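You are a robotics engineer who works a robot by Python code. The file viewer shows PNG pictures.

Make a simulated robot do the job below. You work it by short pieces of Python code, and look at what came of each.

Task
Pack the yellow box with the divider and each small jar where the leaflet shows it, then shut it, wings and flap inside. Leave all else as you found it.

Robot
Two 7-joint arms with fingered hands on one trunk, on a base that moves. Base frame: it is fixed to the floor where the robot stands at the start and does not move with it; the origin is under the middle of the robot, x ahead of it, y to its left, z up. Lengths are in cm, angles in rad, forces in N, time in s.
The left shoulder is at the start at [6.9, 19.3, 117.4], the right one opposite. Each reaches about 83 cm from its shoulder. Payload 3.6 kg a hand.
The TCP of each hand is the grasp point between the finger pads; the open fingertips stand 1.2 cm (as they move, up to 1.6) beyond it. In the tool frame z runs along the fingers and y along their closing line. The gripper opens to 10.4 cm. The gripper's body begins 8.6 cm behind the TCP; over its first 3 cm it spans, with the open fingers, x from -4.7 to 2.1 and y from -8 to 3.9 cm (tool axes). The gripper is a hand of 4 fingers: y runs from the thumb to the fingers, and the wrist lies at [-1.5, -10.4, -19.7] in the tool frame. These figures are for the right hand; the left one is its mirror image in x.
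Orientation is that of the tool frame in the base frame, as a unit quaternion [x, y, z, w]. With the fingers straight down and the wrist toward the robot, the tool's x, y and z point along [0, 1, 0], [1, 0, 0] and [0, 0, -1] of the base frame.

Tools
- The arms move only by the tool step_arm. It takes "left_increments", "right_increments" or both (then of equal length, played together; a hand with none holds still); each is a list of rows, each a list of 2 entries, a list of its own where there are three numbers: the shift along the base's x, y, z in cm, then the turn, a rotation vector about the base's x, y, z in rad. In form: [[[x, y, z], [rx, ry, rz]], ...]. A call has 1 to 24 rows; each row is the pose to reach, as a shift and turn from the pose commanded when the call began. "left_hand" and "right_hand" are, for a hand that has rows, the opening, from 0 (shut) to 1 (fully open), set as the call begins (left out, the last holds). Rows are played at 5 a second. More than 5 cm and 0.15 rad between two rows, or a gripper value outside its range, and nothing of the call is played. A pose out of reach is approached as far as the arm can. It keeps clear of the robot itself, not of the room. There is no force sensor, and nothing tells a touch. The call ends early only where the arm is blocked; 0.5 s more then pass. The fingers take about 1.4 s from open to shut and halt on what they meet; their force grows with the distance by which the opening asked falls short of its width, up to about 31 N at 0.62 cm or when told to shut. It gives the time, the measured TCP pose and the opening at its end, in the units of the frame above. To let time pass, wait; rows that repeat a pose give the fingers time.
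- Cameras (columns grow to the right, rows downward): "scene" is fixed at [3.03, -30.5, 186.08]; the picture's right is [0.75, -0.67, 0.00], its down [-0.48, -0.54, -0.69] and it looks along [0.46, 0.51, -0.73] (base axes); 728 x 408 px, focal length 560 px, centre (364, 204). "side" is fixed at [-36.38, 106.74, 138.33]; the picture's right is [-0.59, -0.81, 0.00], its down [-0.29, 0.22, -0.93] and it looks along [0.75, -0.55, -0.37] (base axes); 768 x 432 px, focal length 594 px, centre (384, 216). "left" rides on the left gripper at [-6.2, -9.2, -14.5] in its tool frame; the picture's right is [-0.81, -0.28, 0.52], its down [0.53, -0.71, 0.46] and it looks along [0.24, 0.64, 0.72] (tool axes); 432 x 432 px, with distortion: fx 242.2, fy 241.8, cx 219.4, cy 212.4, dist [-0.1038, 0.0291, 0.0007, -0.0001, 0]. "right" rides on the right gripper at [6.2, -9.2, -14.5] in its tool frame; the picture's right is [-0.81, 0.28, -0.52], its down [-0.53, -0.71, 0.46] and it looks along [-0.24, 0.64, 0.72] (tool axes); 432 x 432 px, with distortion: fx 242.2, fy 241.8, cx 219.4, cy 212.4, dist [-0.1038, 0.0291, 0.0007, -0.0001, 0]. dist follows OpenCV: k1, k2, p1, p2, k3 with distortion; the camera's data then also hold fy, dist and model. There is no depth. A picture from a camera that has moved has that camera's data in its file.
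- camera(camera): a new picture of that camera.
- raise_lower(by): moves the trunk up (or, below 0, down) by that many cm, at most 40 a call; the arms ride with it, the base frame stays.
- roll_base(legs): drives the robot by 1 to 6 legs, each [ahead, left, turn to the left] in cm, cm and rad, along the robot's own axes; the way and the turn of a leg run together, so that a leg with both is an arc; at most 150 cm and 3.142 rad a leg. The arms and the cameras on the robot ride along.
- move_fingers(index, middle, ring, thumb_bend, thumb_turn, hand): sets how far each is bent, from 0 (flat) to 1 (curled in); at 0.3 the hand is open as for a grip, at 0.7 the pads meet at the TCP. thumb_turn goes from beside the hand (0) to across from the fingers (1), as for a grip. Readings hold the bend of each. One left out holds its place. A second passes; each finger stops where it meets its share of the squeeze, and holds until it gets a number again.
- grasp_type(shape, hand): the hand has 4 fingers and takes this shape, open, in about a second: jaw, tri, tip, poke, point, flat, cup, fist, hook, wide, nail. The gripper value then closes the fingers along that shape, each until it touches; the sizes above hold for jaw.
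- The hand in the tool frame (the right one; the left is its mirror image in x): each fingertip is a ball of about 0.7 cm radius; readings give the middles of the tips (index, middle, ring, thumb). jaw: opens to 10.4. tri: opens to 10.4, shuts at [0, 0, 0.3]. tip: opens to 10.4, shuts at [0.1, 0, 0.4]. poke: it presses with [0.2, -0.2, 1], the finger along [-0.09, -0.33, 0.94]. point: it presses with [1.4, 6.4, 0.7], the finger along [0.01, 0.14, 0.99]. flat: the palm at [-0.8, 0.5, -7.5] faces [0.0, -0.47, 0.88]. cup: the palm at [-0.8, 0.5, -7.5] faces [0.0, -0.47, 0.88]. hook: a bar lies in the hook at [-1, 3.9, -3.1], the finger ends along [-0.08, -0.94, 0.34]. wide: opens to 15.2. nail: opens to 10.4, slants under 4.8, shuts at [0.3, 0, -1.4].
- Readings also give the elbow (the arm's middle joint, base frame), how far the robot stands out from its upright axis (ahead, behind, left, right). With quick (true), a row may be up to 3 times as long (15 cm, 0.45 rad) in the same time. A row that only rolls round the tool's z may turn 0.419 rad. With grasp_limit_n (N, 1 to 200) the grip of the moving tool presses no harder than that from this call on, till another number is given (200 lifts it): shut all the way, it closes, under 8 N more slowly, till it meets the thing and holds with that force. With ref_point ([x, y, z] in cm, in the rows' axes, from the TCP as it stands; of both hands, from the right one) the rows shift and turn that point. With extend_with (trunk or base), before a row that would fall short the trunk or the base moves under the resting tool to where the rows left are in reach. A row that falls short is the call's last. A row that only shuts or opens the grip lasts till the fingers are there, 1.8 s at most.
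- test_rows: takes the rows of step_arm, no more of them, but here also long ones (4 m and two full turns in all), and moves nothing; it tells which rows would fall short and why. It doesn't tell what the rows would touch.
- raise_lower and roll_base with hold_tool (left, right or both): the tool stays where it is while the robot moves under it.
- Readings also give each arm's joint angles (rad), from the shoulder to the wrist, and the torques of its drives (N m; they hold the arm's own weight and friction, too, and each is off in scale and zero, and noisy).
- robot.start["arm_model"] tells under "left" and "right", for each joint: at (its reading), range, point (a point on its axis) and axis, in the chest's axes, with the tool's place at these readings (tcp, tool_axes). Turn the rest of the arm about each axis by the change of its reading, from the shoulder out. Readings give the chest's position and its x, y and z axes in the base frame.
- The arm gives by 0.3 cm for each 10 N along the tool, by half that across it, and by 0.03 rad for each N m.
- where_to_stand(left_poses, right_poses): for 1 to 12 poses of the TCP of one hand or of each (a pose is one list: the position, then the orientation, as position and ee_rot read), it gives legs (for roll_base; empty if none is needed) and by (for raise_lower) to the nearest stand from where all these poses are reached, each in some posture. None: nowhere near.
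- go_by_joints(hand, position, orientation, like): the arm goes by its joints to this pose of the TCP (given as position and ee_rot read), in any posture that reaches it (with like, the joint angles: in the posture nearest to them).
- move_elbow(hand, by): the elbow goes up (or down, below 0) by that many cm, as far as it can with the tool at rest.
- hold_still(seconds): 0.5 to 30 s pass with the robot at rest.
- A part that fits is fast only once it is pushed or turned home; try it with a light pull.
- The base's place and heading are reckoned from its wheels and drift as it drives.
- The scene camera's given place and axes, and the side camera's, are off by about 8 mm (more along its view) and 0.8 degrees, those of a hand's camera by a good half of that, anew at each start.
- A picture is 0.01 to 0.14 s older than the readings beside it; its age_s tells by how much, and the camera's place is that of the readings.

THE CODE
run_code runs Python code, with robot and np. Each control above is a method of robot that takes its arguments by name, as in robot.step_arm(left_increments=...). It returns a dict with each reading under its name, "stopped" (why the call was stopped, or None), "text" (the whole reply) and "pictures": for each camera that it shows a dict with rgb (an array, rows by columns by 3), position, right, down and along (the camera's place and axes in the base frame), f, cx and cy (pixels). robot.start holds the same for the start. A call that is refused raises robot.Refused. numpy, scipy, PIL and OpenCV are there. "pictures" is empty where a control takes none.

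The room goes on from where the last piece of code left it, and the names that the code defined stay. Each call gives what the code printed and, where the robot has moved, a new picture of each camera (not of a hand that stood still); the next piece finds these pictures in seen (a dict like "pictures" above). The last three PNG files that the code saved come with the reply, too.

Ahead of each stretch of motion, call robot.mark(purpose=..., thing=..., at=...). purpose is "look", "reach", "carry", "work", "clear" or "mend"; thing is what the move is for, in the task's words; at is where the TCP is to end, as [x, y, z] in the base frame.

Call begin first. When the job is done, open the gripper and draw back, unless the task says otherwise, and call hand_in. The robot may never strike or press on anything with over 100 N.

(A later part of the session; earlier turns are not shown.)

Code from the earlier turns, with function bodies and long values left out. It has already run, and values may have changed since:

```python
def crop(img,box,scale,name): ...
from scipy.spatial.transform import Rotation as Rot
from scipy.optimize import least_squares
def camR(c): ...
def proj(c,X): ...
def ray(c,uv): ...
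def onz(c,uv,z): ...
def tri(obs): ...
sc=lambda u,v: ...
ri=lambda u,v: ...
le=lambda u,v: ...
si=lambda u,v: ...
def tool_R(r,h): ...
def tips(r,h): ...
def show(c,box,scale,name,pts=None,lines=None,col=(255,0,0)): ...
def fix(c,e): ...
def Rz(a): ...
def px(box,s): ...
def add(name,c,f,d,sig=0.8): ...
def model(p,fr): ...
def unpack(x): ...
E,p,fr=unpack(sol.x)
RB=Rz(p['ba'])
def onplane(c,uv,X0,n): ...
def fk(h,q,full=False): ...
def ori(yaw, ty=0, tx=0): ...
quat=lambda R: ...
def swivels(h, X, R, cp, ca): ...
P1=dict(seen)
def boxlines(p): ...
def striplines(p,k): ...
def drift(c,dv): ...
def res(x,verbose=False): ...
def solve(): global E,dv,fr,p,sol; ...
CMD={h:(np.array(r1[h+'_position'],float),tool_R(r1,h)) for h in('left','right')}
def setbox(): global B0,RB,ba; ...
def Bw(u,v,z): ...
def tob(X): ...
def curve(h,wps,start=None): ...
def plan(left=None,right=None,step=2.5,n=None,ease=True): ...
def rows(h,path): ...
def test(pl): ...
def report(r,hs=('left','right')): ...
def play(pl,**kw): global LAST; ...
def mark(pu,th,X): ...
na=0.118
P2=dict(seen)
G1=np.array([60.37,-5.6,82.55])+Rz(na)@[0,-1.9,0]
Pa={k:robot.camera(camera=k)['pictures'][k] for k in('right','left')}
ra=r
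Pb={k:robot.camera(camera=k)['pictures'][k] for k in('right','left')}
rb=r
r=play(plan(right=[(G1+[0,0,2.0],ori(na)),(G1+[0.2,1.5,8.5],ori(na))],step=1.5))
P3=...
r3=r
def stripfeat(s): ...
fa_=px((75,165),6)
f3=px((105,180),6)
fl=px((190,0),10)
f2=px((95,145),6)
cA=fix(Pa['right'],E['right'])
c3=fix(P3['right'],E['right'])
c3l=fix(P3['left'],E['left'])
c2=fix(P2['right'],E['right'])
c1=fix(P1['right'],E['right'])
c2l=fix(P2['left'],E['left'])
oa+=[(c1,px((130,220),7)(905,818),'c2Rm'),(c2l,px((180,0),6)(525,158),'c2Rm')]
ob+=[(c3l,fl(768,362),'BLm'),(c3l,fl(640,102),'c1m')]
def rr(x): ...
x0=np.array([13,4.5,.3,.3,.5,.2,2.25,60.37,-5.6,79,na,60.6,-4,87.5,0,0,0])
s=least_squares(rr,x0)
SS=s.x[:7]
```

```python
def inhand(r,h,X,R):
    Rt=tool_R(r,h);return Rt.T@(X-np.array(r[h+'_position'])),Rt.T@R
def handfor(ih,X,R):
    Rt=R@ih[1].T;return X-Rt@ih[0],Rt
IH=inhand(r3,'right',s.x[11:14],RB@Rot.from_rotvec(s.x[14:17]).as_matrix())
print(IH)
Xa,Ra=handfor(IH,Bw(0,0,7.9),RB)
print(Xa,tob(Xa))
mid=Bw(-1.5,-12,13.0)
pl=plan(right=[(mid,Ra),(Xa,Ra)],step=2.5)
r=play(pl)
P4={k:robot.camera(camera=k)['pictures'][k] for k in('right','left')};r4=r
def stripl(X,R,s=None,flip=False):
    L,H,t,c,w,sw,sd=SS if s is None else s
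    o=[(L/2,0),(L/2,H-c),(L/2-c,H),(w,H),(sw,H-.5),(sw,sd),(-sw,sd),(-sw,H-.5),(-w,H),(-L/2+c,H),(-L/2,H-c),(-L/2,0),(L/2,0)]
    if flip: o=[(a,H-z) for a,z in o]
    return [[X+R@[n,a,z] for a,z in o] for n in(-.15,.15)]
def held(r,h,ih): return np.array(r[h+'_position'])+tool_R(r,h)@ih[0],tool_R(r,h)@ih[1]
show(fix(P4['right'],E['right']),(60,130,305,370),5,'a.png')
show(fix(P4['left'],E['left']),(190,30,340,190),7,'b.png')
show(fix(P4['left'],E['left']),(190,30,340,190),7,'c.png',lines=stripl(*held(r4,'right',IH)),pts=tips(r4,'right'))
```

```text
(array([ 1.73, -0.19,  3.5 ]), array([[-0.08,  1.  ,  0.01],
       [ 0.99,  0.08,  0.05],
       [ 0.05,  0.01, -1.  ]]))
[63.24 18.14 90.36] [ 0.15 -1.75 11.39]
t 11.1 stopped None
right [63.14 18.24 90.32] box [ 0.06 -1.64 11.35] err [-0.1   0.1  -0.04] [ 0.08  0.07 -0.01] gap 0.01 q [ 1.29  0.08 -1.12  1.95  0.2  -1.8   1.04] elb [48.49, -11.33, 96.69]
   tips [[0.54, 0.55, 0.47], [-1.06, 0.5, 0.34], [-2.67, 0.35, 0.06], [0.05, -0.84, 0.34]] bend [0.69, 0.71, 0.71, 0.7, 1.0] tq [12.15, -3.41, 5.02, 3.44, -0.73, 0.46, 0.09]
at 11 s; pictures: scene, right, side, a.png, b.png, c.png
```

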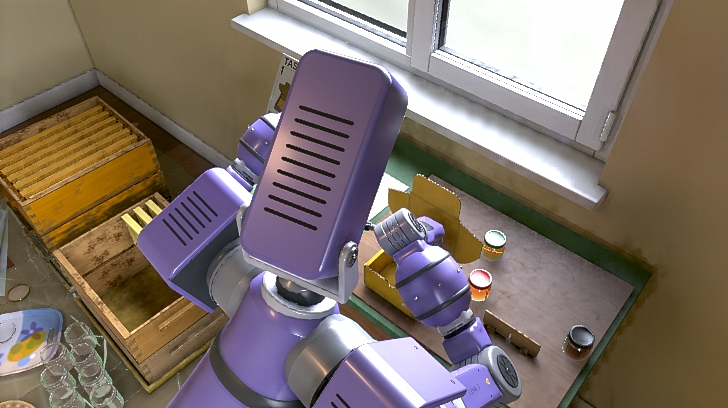

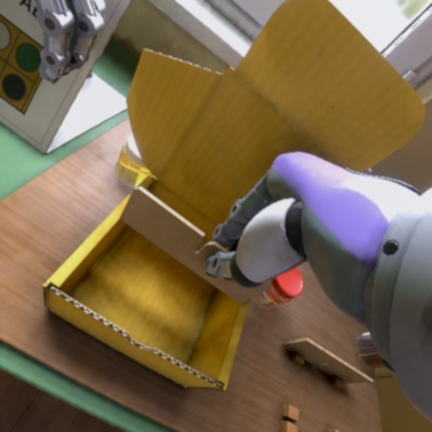

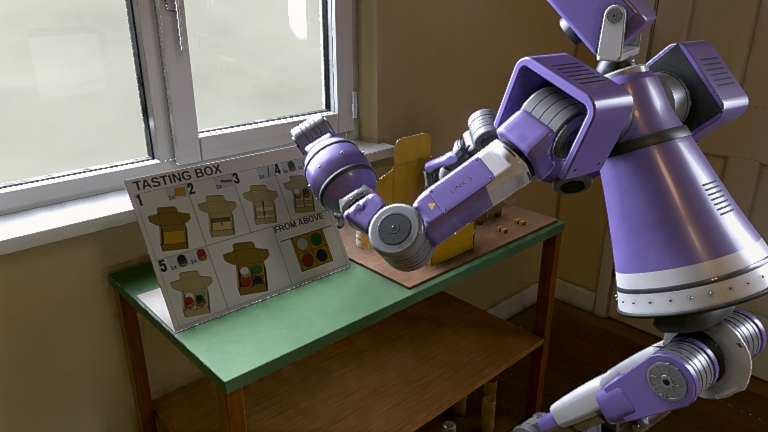

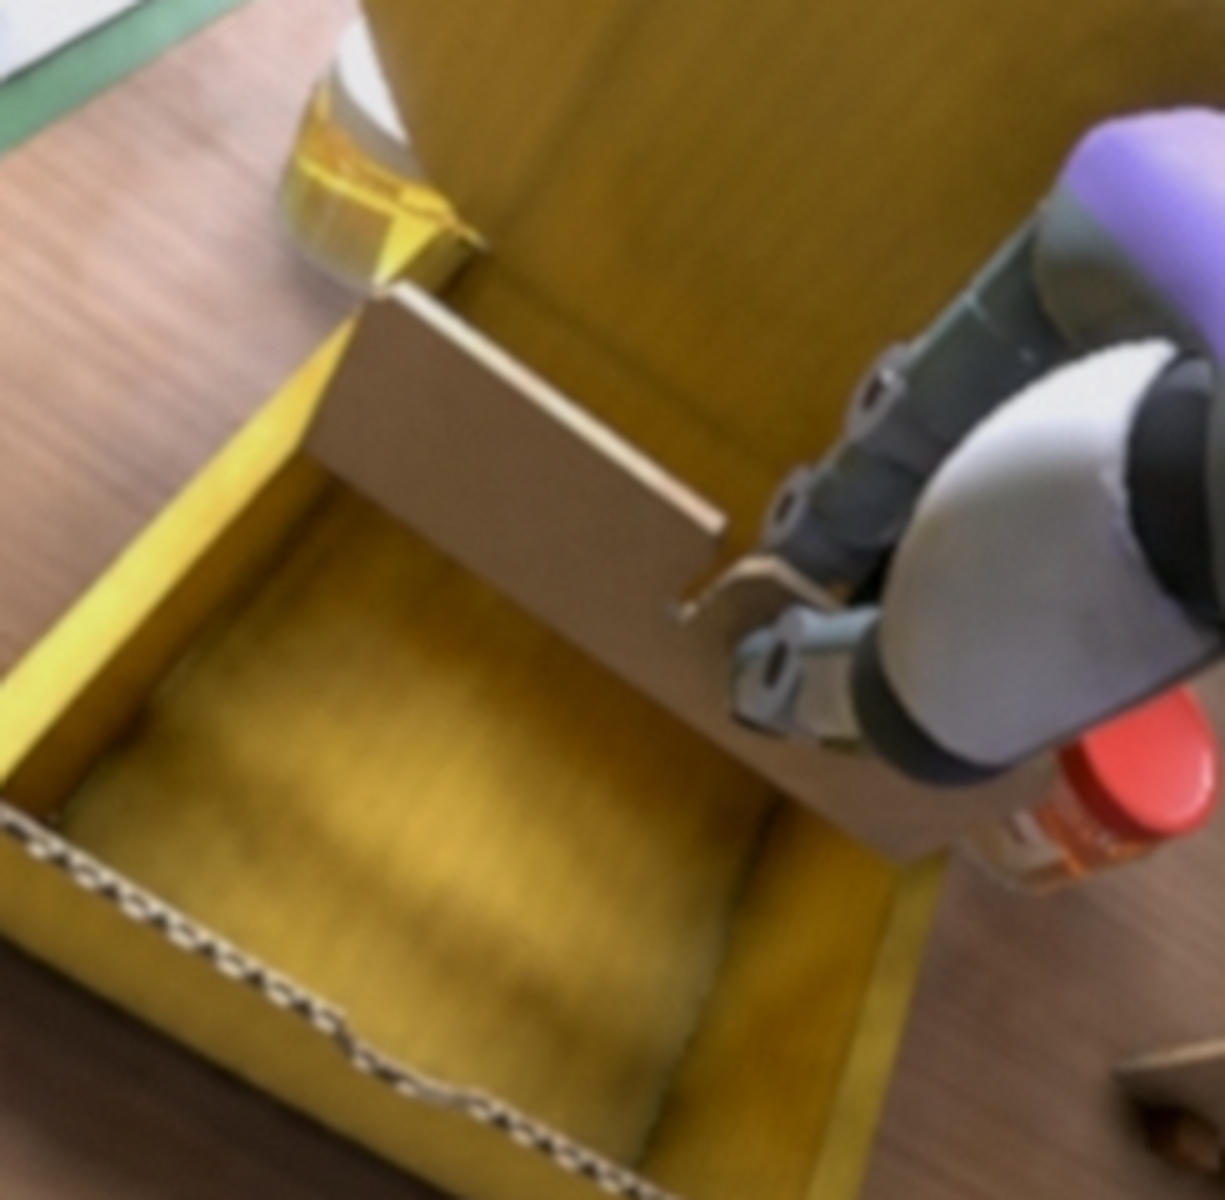

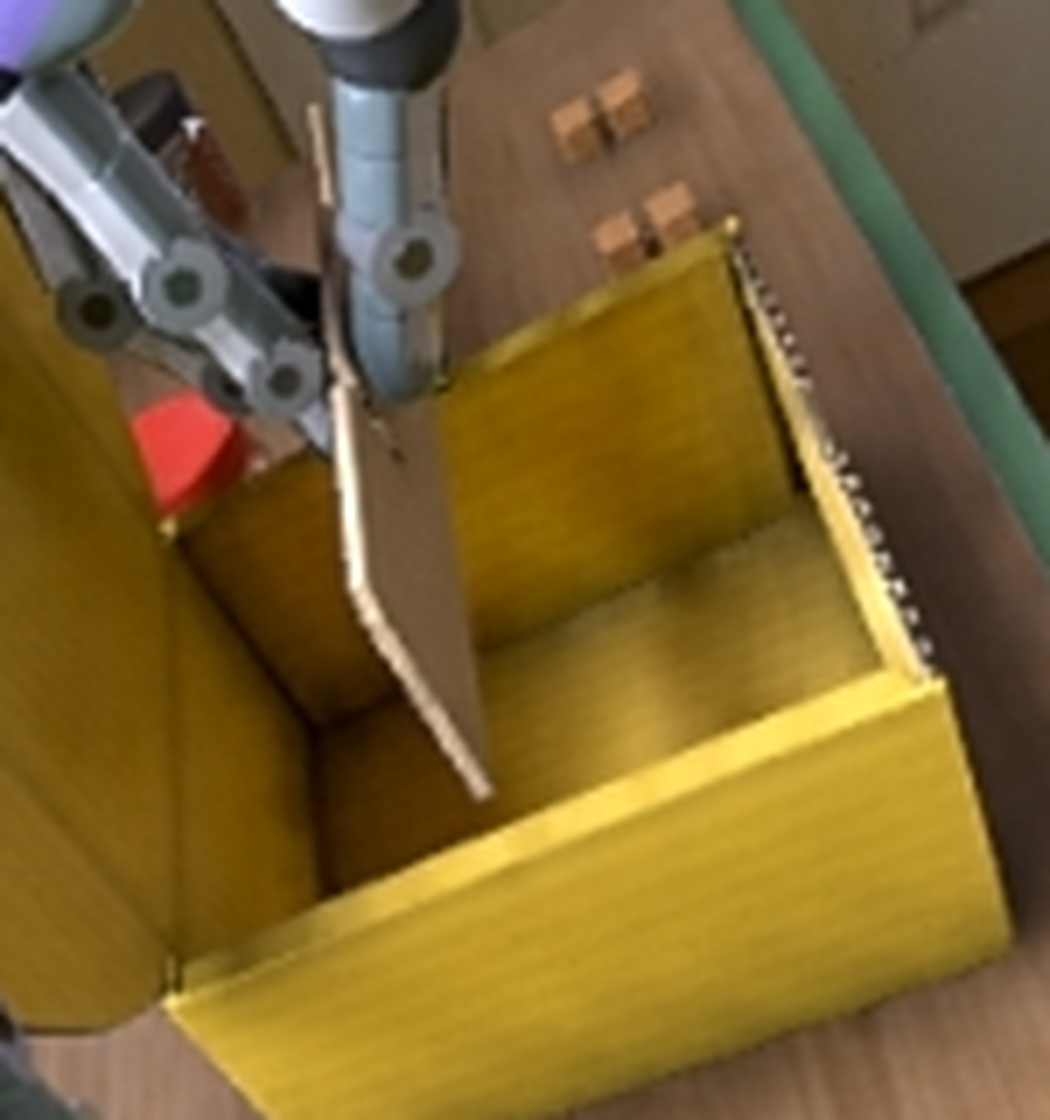

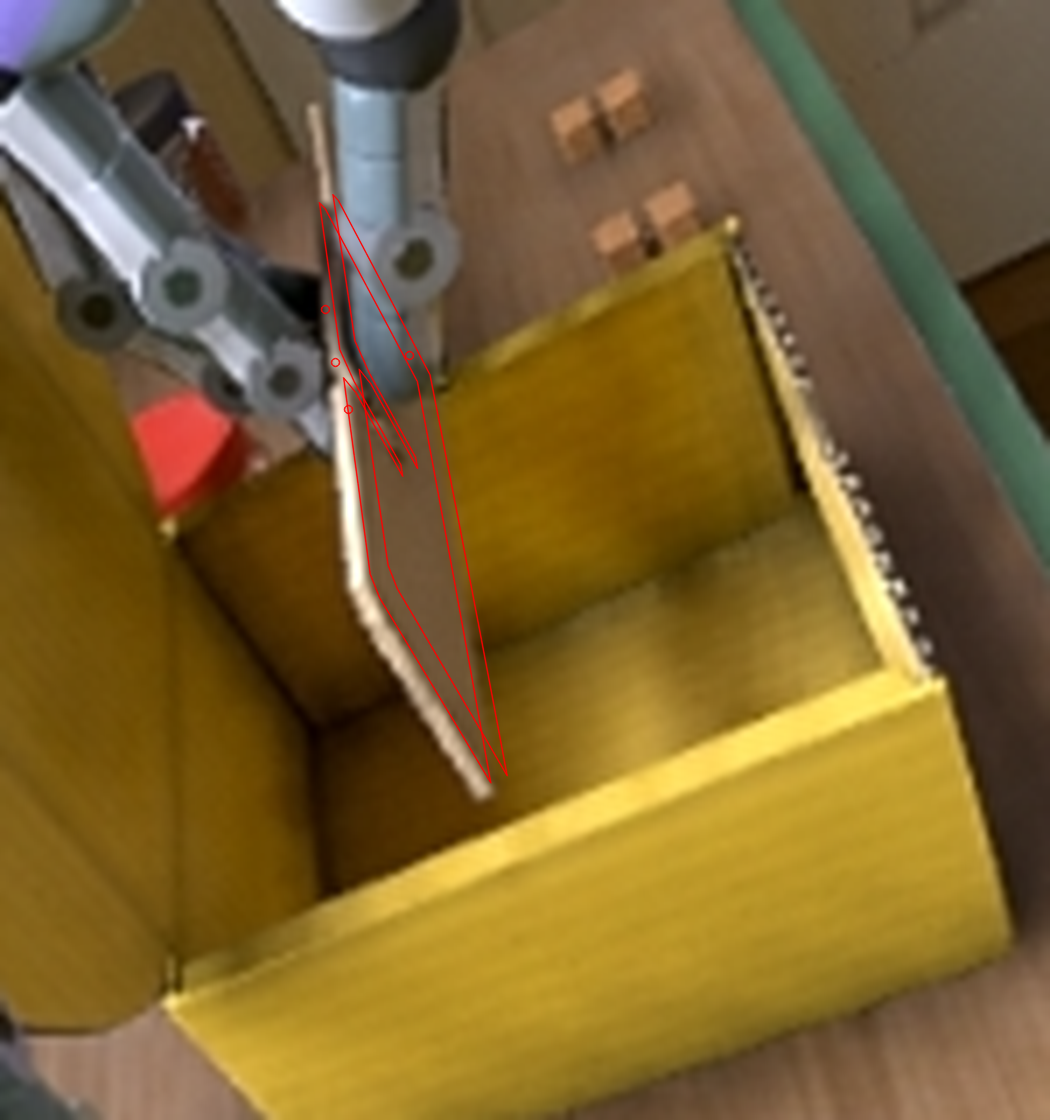

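```python
c=fix(P4['right'],E['right'])
show(c,(30,160,170,325),7,'a.png')
show(c,(150,265,290,405),7,'b.png')
show(c,(30,150,290,405),4,'c.png',lines=boxlines(p)+stripl(*held(r4,'right',IH)))
```

```text
at 11 s; pictures: a.png, b.png, c.png
```

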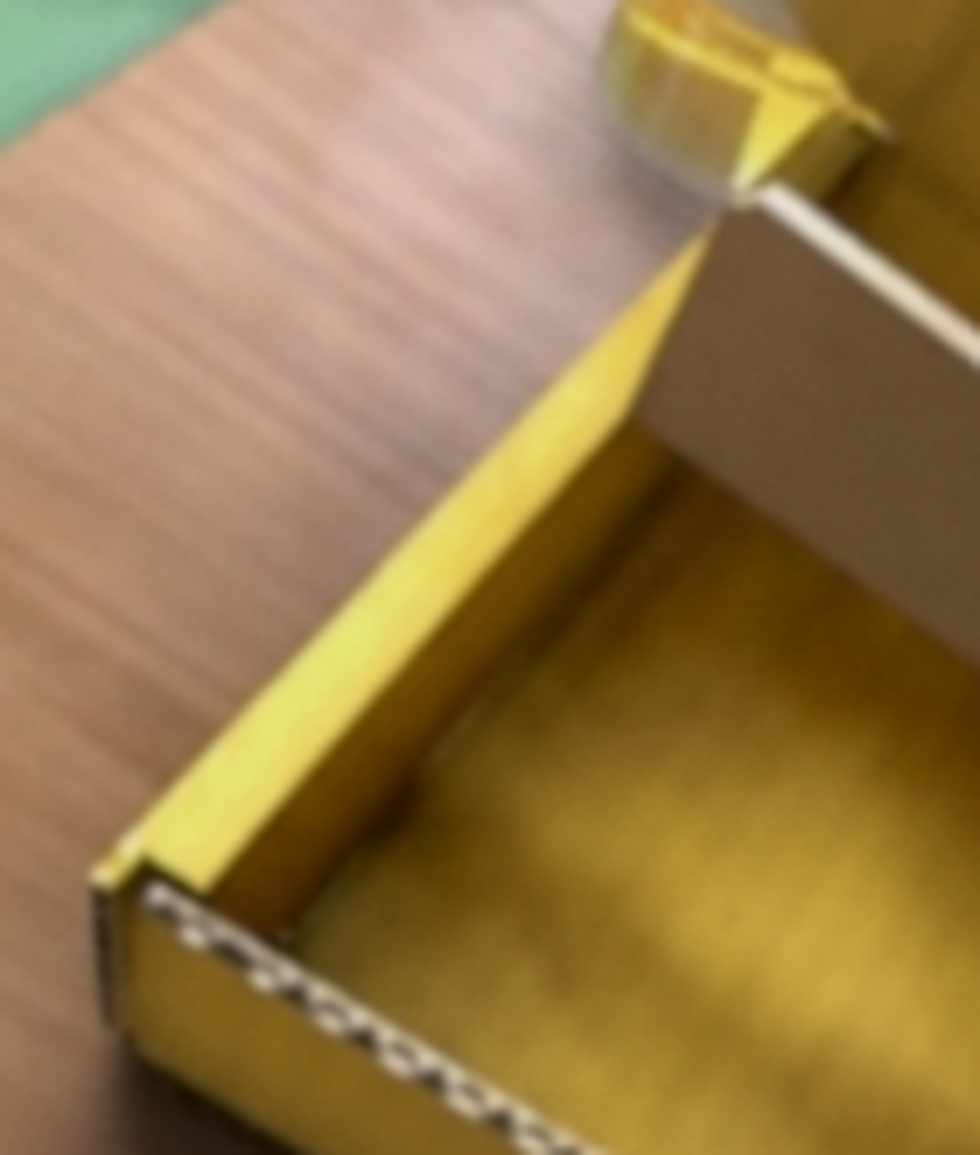

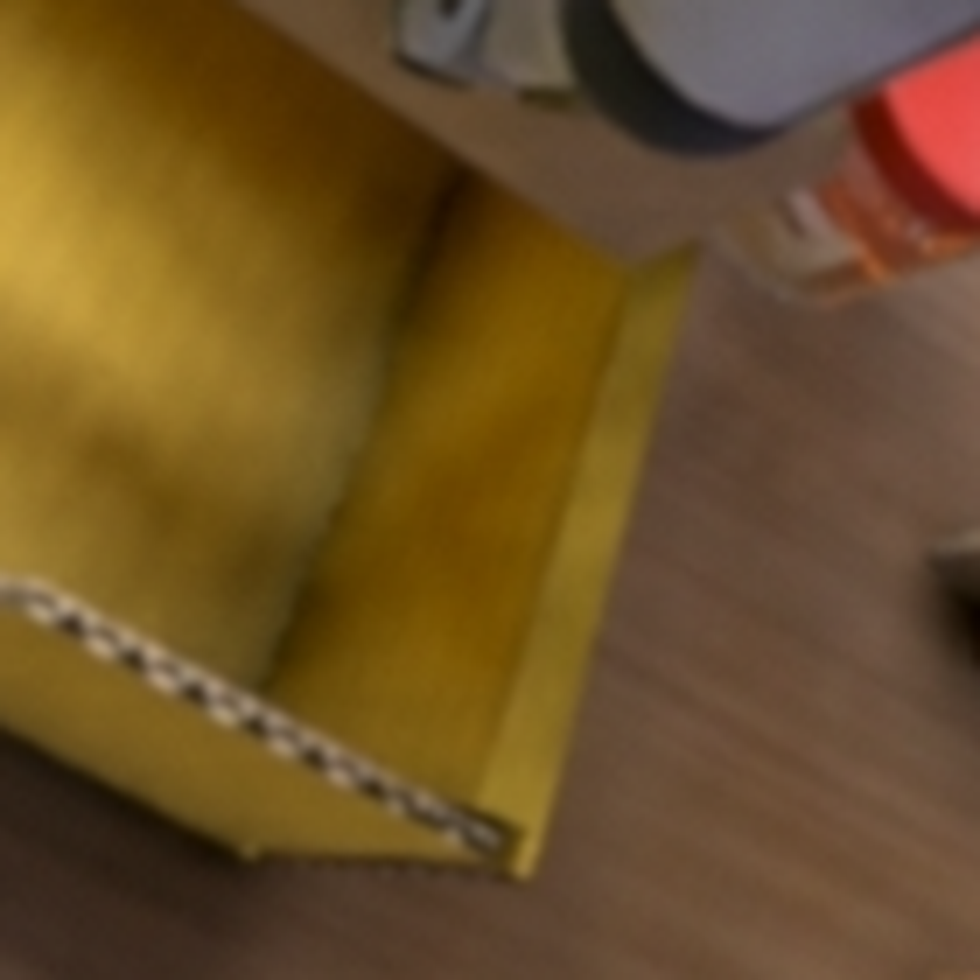

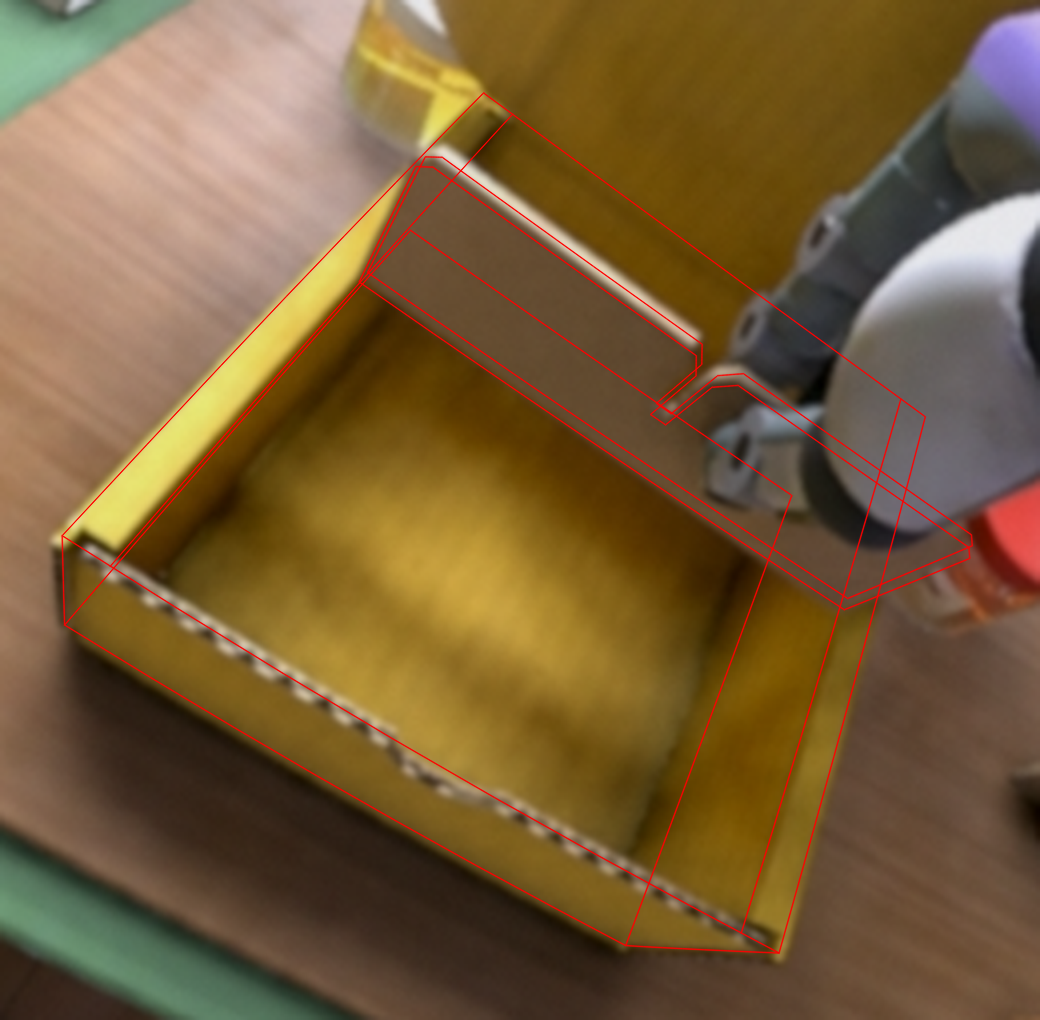

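```python
def segdist(c,A,B,uv):
    Q=proj(c,np.linspace(A,B,41));i=np.argmin(np.linalg.norm((Q[1:]+Q[:-1])/2-uv,axis=1))
    t=Q[i+1]-Q[i];t/=np.linalg.norm(t);w=uv-Q[i];return t[0]*w[1]-t[1]*w[0]
def boxfeat(W,D,H,tw,tf=0.3):
    F={}
    for a,sx in(('F',-1),('B',1)):
        for b,sy in(('L',1),('R',-1)):
            F[a+b+'t']=np.array([sx*D/2,sy*W/2,H]);F[a+b+'b']=np.array([sx*D/2,sy*W/2,0]);F['in'+a+b]=np.array([sx*(D/2-.35),sy*(W/2-tw),tf])
    for b,sy in(('L',1),('R',-1)):
        F['out'+b]=(F['F'+b+'t'],F['B'+b+'t']);F['inn'+b]=(np.array([-D/2,sy*(W/2-tw),H]),np.array([D/2,sy*(W/2-tw),H]));F['flo'+b]=(F['inF'+b],F['inB'+b])
    F['front']=(np.array([-D/2+.15,W/2,H]),np.array([-D/2+.15,-W/2,H]))
    return F
A_=px((30,160),7);B_=px((150,265),7);C_=px((60,130),5);L_=px((190,30),7)
bo={'right':[('FLt',A_(89,882)),('FLb',A_(108,1030)),('outL',A_(140,828)),('outL',A_(420,537)),('outL',A_(690,247)),('innL',A_(207,891)),('innL',A_(420,650)),('innL',A_(620,422)),('floL',A_(300,925)),('floL',A_(600,580)),
 ('FRt',B_(535,881)),('FRb',B_(247,860)),('outR',B_(697,260)),('outR',B_(600,640)),('innR',B_(478,805)),('innR',B_(550,560)),('innR',B_(625,277)),('floR',B_(268,680)),('floR',B_(400,320)),('front',A_(160,897)),('front',B_(490,838)),('BLt',A_(838,92))],
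 'left':[('FRt',L_(735,218)),('FLt',L_(945,680)),('FLb',L_(1013,947)),('BLt',L_(163,1000)),('BRt',L_(160,526)),('innL',L_(885,668)),('innL',L_(325,900)),('inBR',L_(318,728)),('inFR',L_(800,512))]}
so={'right':[('BLf',A_(622,424)),('c2f',A_(762,205)),('c2b',A_(772,183)),('BRf',B_(627,275)),('wLf',C_(718,537)),('wLb',C_(728,518)),('sRf',C_(684,625))],
 'left':[('BLm',L_(485,796)),('c1m',L_(362,600)),('c2m',L_(357,578)),('c2Rm',L_(326,205)),('wLm',L_(340,386))]}
def rr(x):
    F=boxfeat(*x[:4]);s_=SS.copy();s_[0]=x[4];s_[2]=.34;G=stripfeat(s_);R=Rot.from_rotvec(x[8:11]).as_matrix();r=[]
    for i,n in enumerate(('right','left')):
        e=x[11+6*i:17+6*i];c=fix(fix(P4[n],E[n]),e)
        for k,uv in bo[n]:
            if isinstance(F[k],tuple): r.append(segdist(c,Bw(*F[k][0]),Bw(*F[k][1]),uv)/.5)
            else: r+=list((proj(c,Bw(*F[k]))[0]-uv)/.7)
        for k,uv in so[n]: r+=list((proj(c,Bw(*(x[5:8]+R@G[k])))[0]-uv)/.6)
        r+=list(e[:3]/.006)+list(e[3:]/.2)
    r+=[(x[0]-15.28)/.1,(x[1]-14.04)/.1,(x[2]-7.03)/.1,(x[4]-12.97)/.1]
    return np.array(r)
x0=np.concatenate([[15.3,14,7,.9,13,0,0,7.9,0,0,0],np.zeros(12)])
s4=least_squares(rr,x0,loss='soft_l1');x=s4.x;sd=np.sqrt(np.diag(np.linalg.inv(s4.jac.T@s4.jac)))
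print('W D H tw L',x[:5],sd[:5]);print('strip',x[5:8],sd[5:8],np.degrees(x[8:11]),np.degrees(sd[8:11]));print(np.degrees(x[11:14]),x[14:17],np.degrees(x[17:20]),x[20:23]);print(s4.fun)
```

```text
W D H tw L [15.27 14.01  7.2   0.9  12.96] [0.07 0.07 0.09 0.03 0.07]
strip [-0.03  0.19  7.94] [0.06 0.04 0.11] [ 0.55  2.09 -1.24] [0.4  0.79 0.33]
[-0.11  0.09 -0.36] [ 0.13 -0.04  0.13] [-0.07  0.01  0.1 ] [-0.01 -0.06  0.01]
[ 1.08 -0.74 -0.74  1.82 -0.19  1.6   0.16 -0.95 -0.35 -0.8   2.6   5.68 -0.95 -0.97  1.47  0.42  0.09  1.39  0.44  0.16 -2.02 -0.44 -2.13 -0.54
 -0.12  0.28  0.24  0.14 -2.2  -0.18 -0.56  1.84  0.39  0.42 -0.46  0.26 -0.36 -0.33  0.77 -2.1   0.99 -0.33  0.26 -1.04  0.63 -0.19  0.65 -0.25
  0.43 -1.26  0.59  0.42  2.67  0.29  0.4   0.14 -0.48 -1.55 -0.8  -1.19  2.    3.07 -0.92  0.51 -2.17  1.01  0.98 -0.07  0.61 -0.41  0.16 -0.05
 -0.81 -0.21  0.03  0.29 -0.06 -0.28  0.06 -0.09 -0.3   1.71 -0.1 ]
at 11 s; pictures: none, as the robot has not moved
```

```python
def avgpic(name,n=4):
    ps=[robot.camera(camera=name)['pictures'][name] for i in range(n)]
    c=dict(ps[0]);c['rgb']=np.uint8(np.round(np.mean([q['rgb'].astype(float) for q in ps],0)));return c
from scipy.ndimage import map_coordinates
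def ridge(c,a,b,ch=2,w=4,n=20):
    im=c['rgb'][:,:,ch].astype(float);a=np.array(a);b=np.array(b);t=(b-a)/np.linalg.norm(b-a);nn=np.array([-t[1],t[0]]);out=[]
    for q in np.linspace(a,b,n):
        o=np.linspace(-w,w,41);Q=q+o[:,None]*nn
        v=map_coordinates(im,[Q[:,1]-.5,Q[:,0]-.5],order=1)
        base=max(v[:4].mean(),v[-4:].mean());v=np.clip(v-(base+0.3*(v.max()-base)),0,None)
        out.append(q+nn*(v@o)/v.sum())
    return np.array(out)
def planefit(c,Q):
    D=np.array([ray(c,q)[1] for q in Q]);return np.linalg.svd(D)[2][-1]
cl=fix(avgpic('left'),E['left'])
Q=ridge(cl,L_(372,618),L_(476,782));n=planefit(cl,Q)@RB;print(n,'tilt',np.degrees(-n[2]/n[0]),'per roll',n[1]/n[0])
Q=ridge(cl,L_(341,410),L_(355,565));n2=planefit(cl,Q)@RB;print(n2,'yaw',np.degrees(n2[1]/n2[0]))
cl3=fix(P3['left'],E['left'])
Q=ridge(cl3,fl(650,125),fl(757,345));n=planefit(cl3,Q)@RB;print('P3',n,'tilt',np.degrees(-n[2]/n[0]))
Q=ridge(cl3,fl(497,752),fl(553,845),w=3);n=planefit(cl3,Q)@RB;print('far strip',n,'tilt',np.degrees(-n[2]/n[0]))
```

```text
[-0.97 -0.25  0.02] tilt 0.9799910791857174 per roll 0.2636027127355311
[-0.93  0.01 -0.37] yaw -0.7040822592284374
P3 [-1.   -0.04  0.07] tilt 4.199663854485704
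far strip [ 0.99  0.17 -0.01] tilt 0.39613098276202907
at 11 s; pictures: none, as the robot has not moved
```

```python
Rs=RB@Rot.from_rotvec(np.radians([0.45,0.9,-1.2])).as_matrix()
IH=inhand(r4,'right',Bw(-0.03,0.19,7.85),Rs)
Xa,Ra=handfor(IH,Bw(0.05,0,7.2),RB)
off=np.array(r4['right_position'])-CMD['right'][0]
r=play(plan(right=[(Xa-off*0.7,Ra)],n=3),grasp_limit_n=2,right_hand=0.0)
r5=r;P5={k:avgpic(k,3) for k in('left','right')}
cl=fix(P5['left'],E['left'])
show(cl,(190,30,340,190),7,'b.png')
show(fix(P5['right'],E['right']),(100,170,280,330),6,'a.png',lines=stripl(*held(r5,'right',IH)))
```

```text
t 12.1 stopped None
right [63.25 17.99 89.76] box [ 0.14 -1.9  10.79] err [-0.04 -0.03  0.05] [ 0.16  0.02 -0.07] gap 0.01 q [ 1.28  0.1  -1.13  1.96  0.19 -1.77  1.03] elb [47.81, -11.81, 96.22]
   tips [[0.54, 0.55, 0.47], [-0.96, 0.52, 0.36], [-2.69, 0.32, -0.01], [-0.03, -0.91, 0.24]] bend [0.67, 0.7, 0.71, 0.7, 1.0] tq [12.23, -3.19, 5.11, 3.64, -0.63, 0.44, 0.06]
at 12 s; pictures: scene, right, side, b.png, a.png
```

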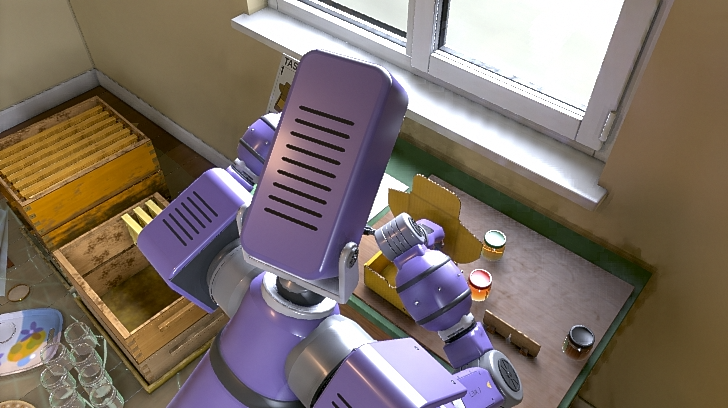

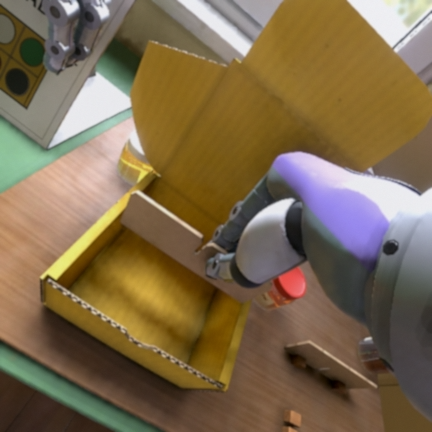

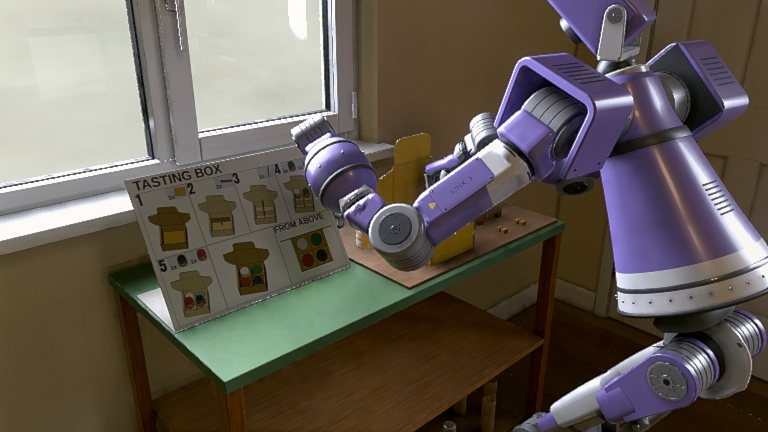

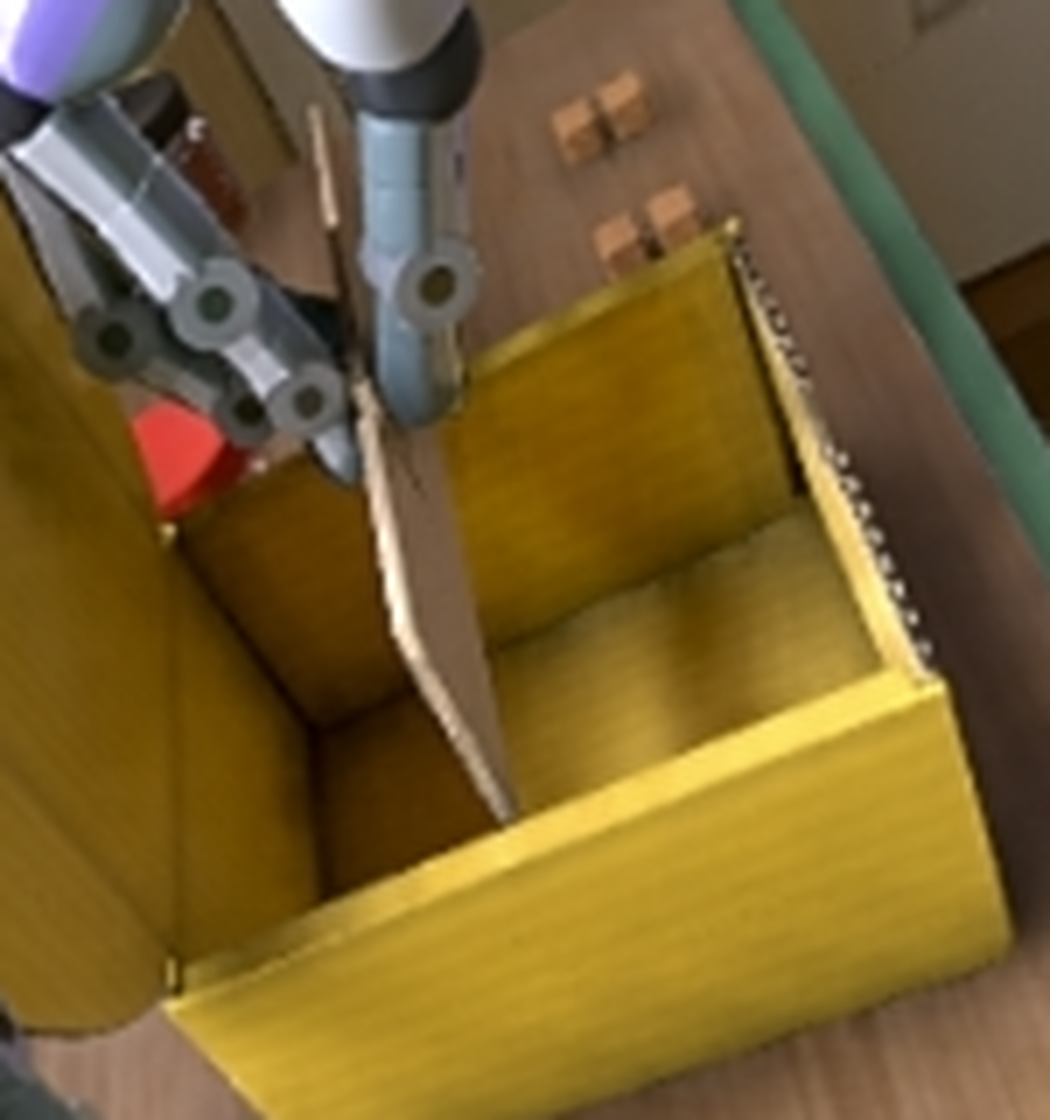

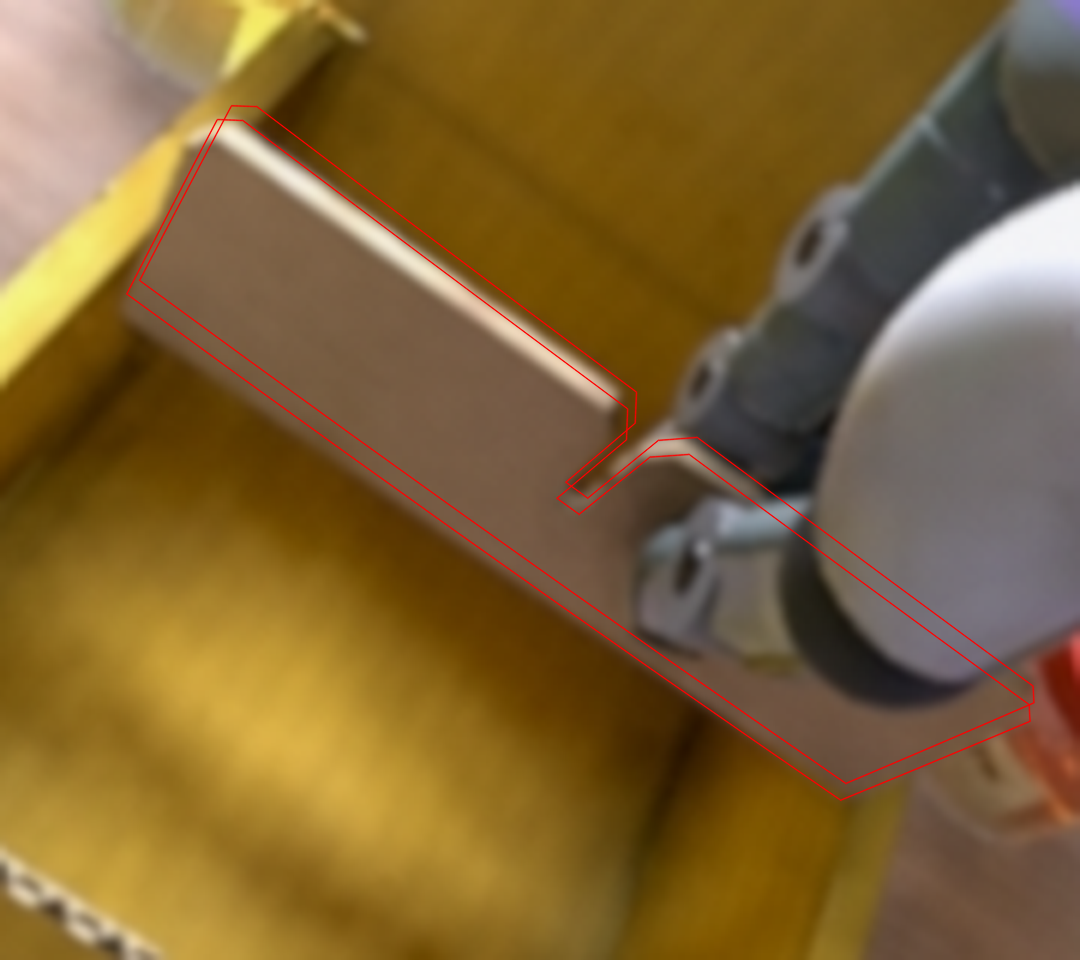

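```python
cr=fix(P5['right'],E['right'])
Q1=ridge(cl,L_(418,662),L_(503,808));n=planefit(cl,Q1)@RB;print(n,'tilt',np.degrees(-n[2]/n[0]),'per roll',n[1]/n[0])
Q2=ridge(cl,L_(370,440),L_(398,615));n2=planefit(cl,Q2)@RB;print(n2,'yaw',np.degrees(n2[1]/n2[0]))
show(cr,(30,160,170,325),7,'a.png')
show(cr,(150,225,290,405),7,'b.png')
show(cl,(225,45,285,160),10,'c.png')
```

```text
[-0.98 -0.22 -0.02] tilt -1.0519397171368332 per roll 0.2267137293962796
[-0.96 -0.02 -0.29] yaw 1.150510878698662
at 12 s; pictures: a.png, b.png, c.png
```

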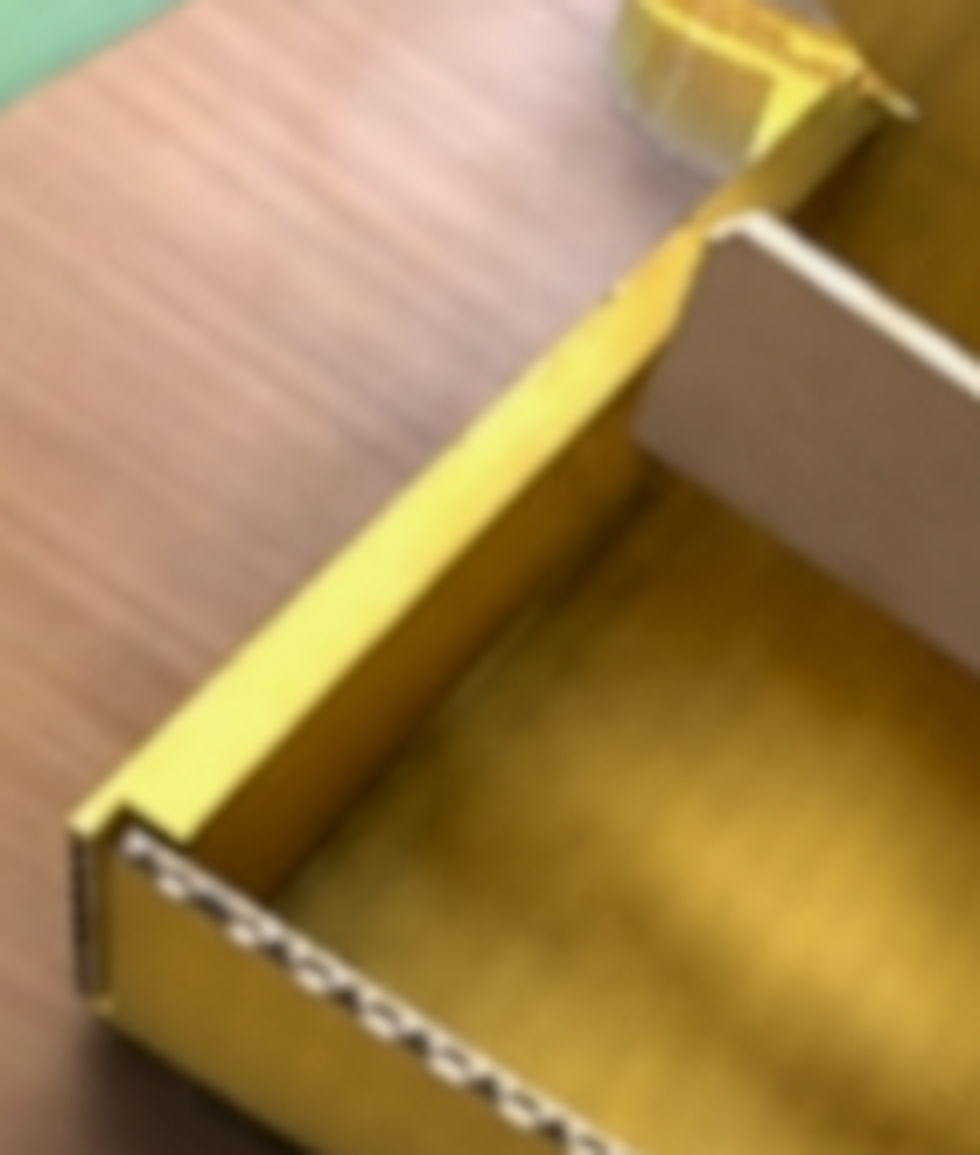

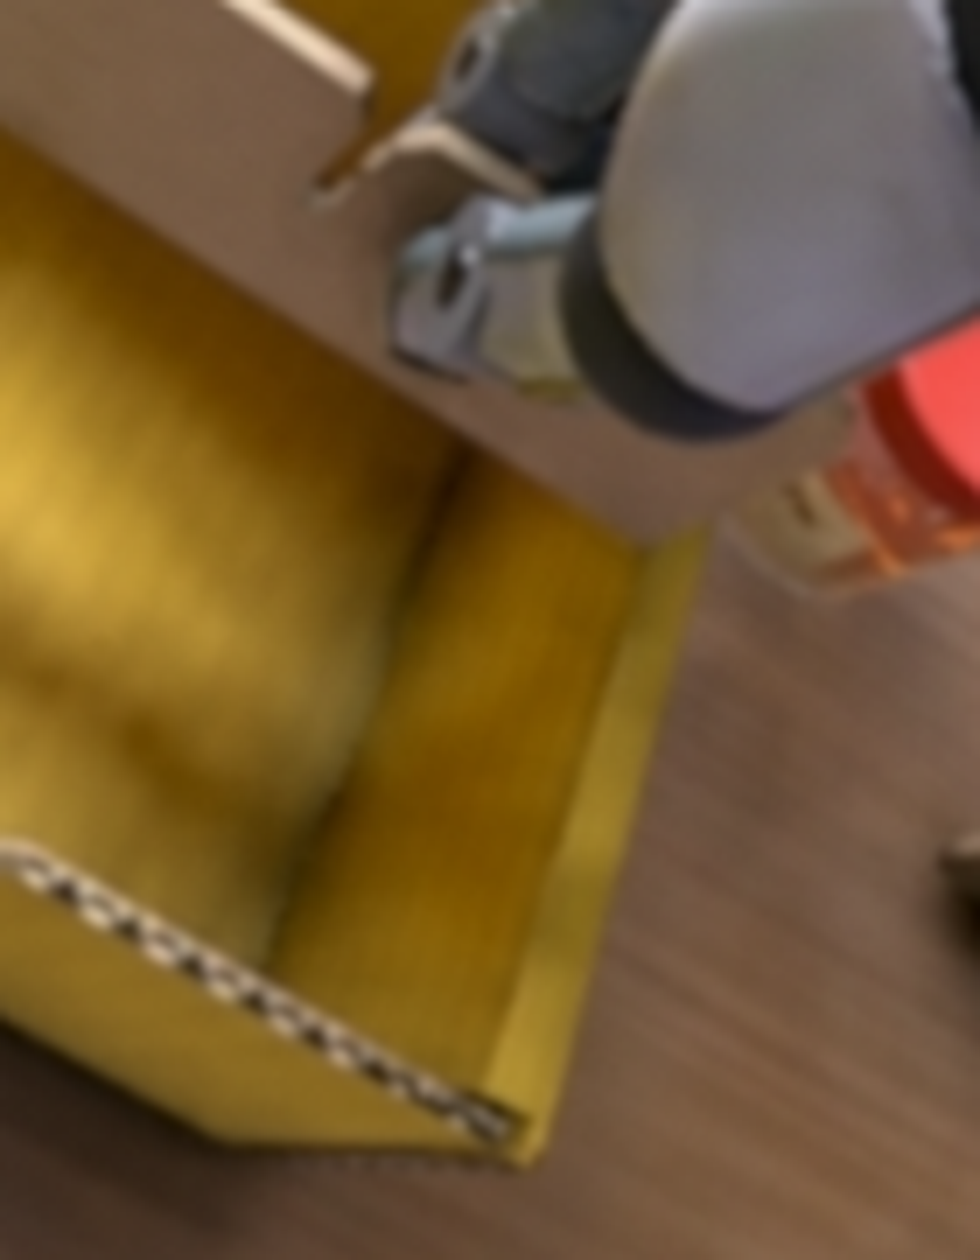

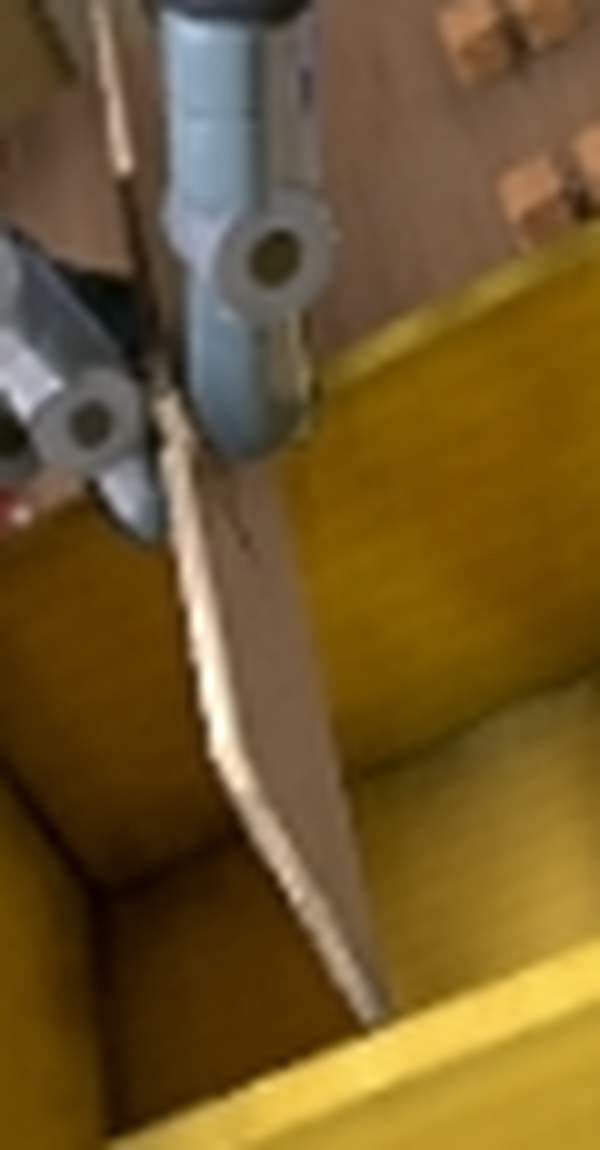

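```python
B2=px((150,225),7);L2=px((225,45),10)
so5={'right':dict(BLf=A_(632,440),c2f=A_(745,232),c2b=A_(757,210),BRf=B2(643,548),wLf=B2(362,98),wLb=B2(374,76),sRf=B2(318,210)),'left':dict(c1m=L2(228,772),c2m=L2(221,745))}
x=s4.x;s_=SS.copy();s_[0]=x[4];s_[2]=.34;G=stripfeat(s_)
R4=Rot.from_rotvec(np.radians([0.45,0.9,-1.2])).as_matrix();X4=np.array([-0.03,0.19,7.85])
cam4={n:fix(fix(P4[n],E[n]),x[11+6*i:17+6*i]) for i,n in enumerate(('right','left'))}
cam5={n:fix(fix(P5[n],E[n]),x[11+6*i:17+6*i]) for i,n in enumerate(('right','left'))}
bias={n:{k:proj(cam4[n],Bw(*(X4+R4@G[k])))[0]-uv for k,uv in so[n]} for n in so}
def rr5(y):
    R=Rot.from_rotvec(y[3:]).as_matrix();r=[]
    for n in so5:
        for k,uv in so5[n].items(): r+=list((proj(cam5[n],Bw(*(y[:3]+R@G[k])))[0]-uv-bias[n][k])/.5)
    r.append((np.degrees(y[4]+0.227*y[3]*-1)-(-1.05))/.3)
    return np.array(r)
s5=least_squares(rr5,[0,0,7.2,0,0,0]);print(s5.x[:3],np.degrees(s5.x[3:]));print(s5.fun)
F=boxfeat(*x[:4])
for k,uv in dict(FLt=A_(70,828),FRt=B2(538,1166)).items(): print(k,proj(cam5['right'],Bw(*F[k]))[0]-uv)
for k,uv in [('innL',A_(188,841)),('innL',A_(450,565)),('innL',A_(670,335)),('innR',B2(484,1085)),('innR',B2(560,830)),('innR',B2(641,550))]: print(k,segdist(cam5['right'],Bw(*F[k][0]),Bw(*F[k][1]),uv))
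```

```text
[ 0.24 -0.17  7.05] [-2.31 -1.9   0.09]
[-0.44  1.75 -0.29  0.58 -0.86  0.39 -1.16  0.15 -0.97 -0.53 -0.26 -1.94  1.8   1.62 -1.96 -0.17 -1.85 -0.92 -1.08]
FLt [-0.6  0.5]
FRt [-1.52  0.45]
innL -0.5250178445960265
innL -0.3420431259216315
innL -0.4425711330245514
innR 1.1913884520892395
innR 0.8264337462194351
innR 0.28678356361689783
at 12 s; pictures: none, as the robot has not moved
```

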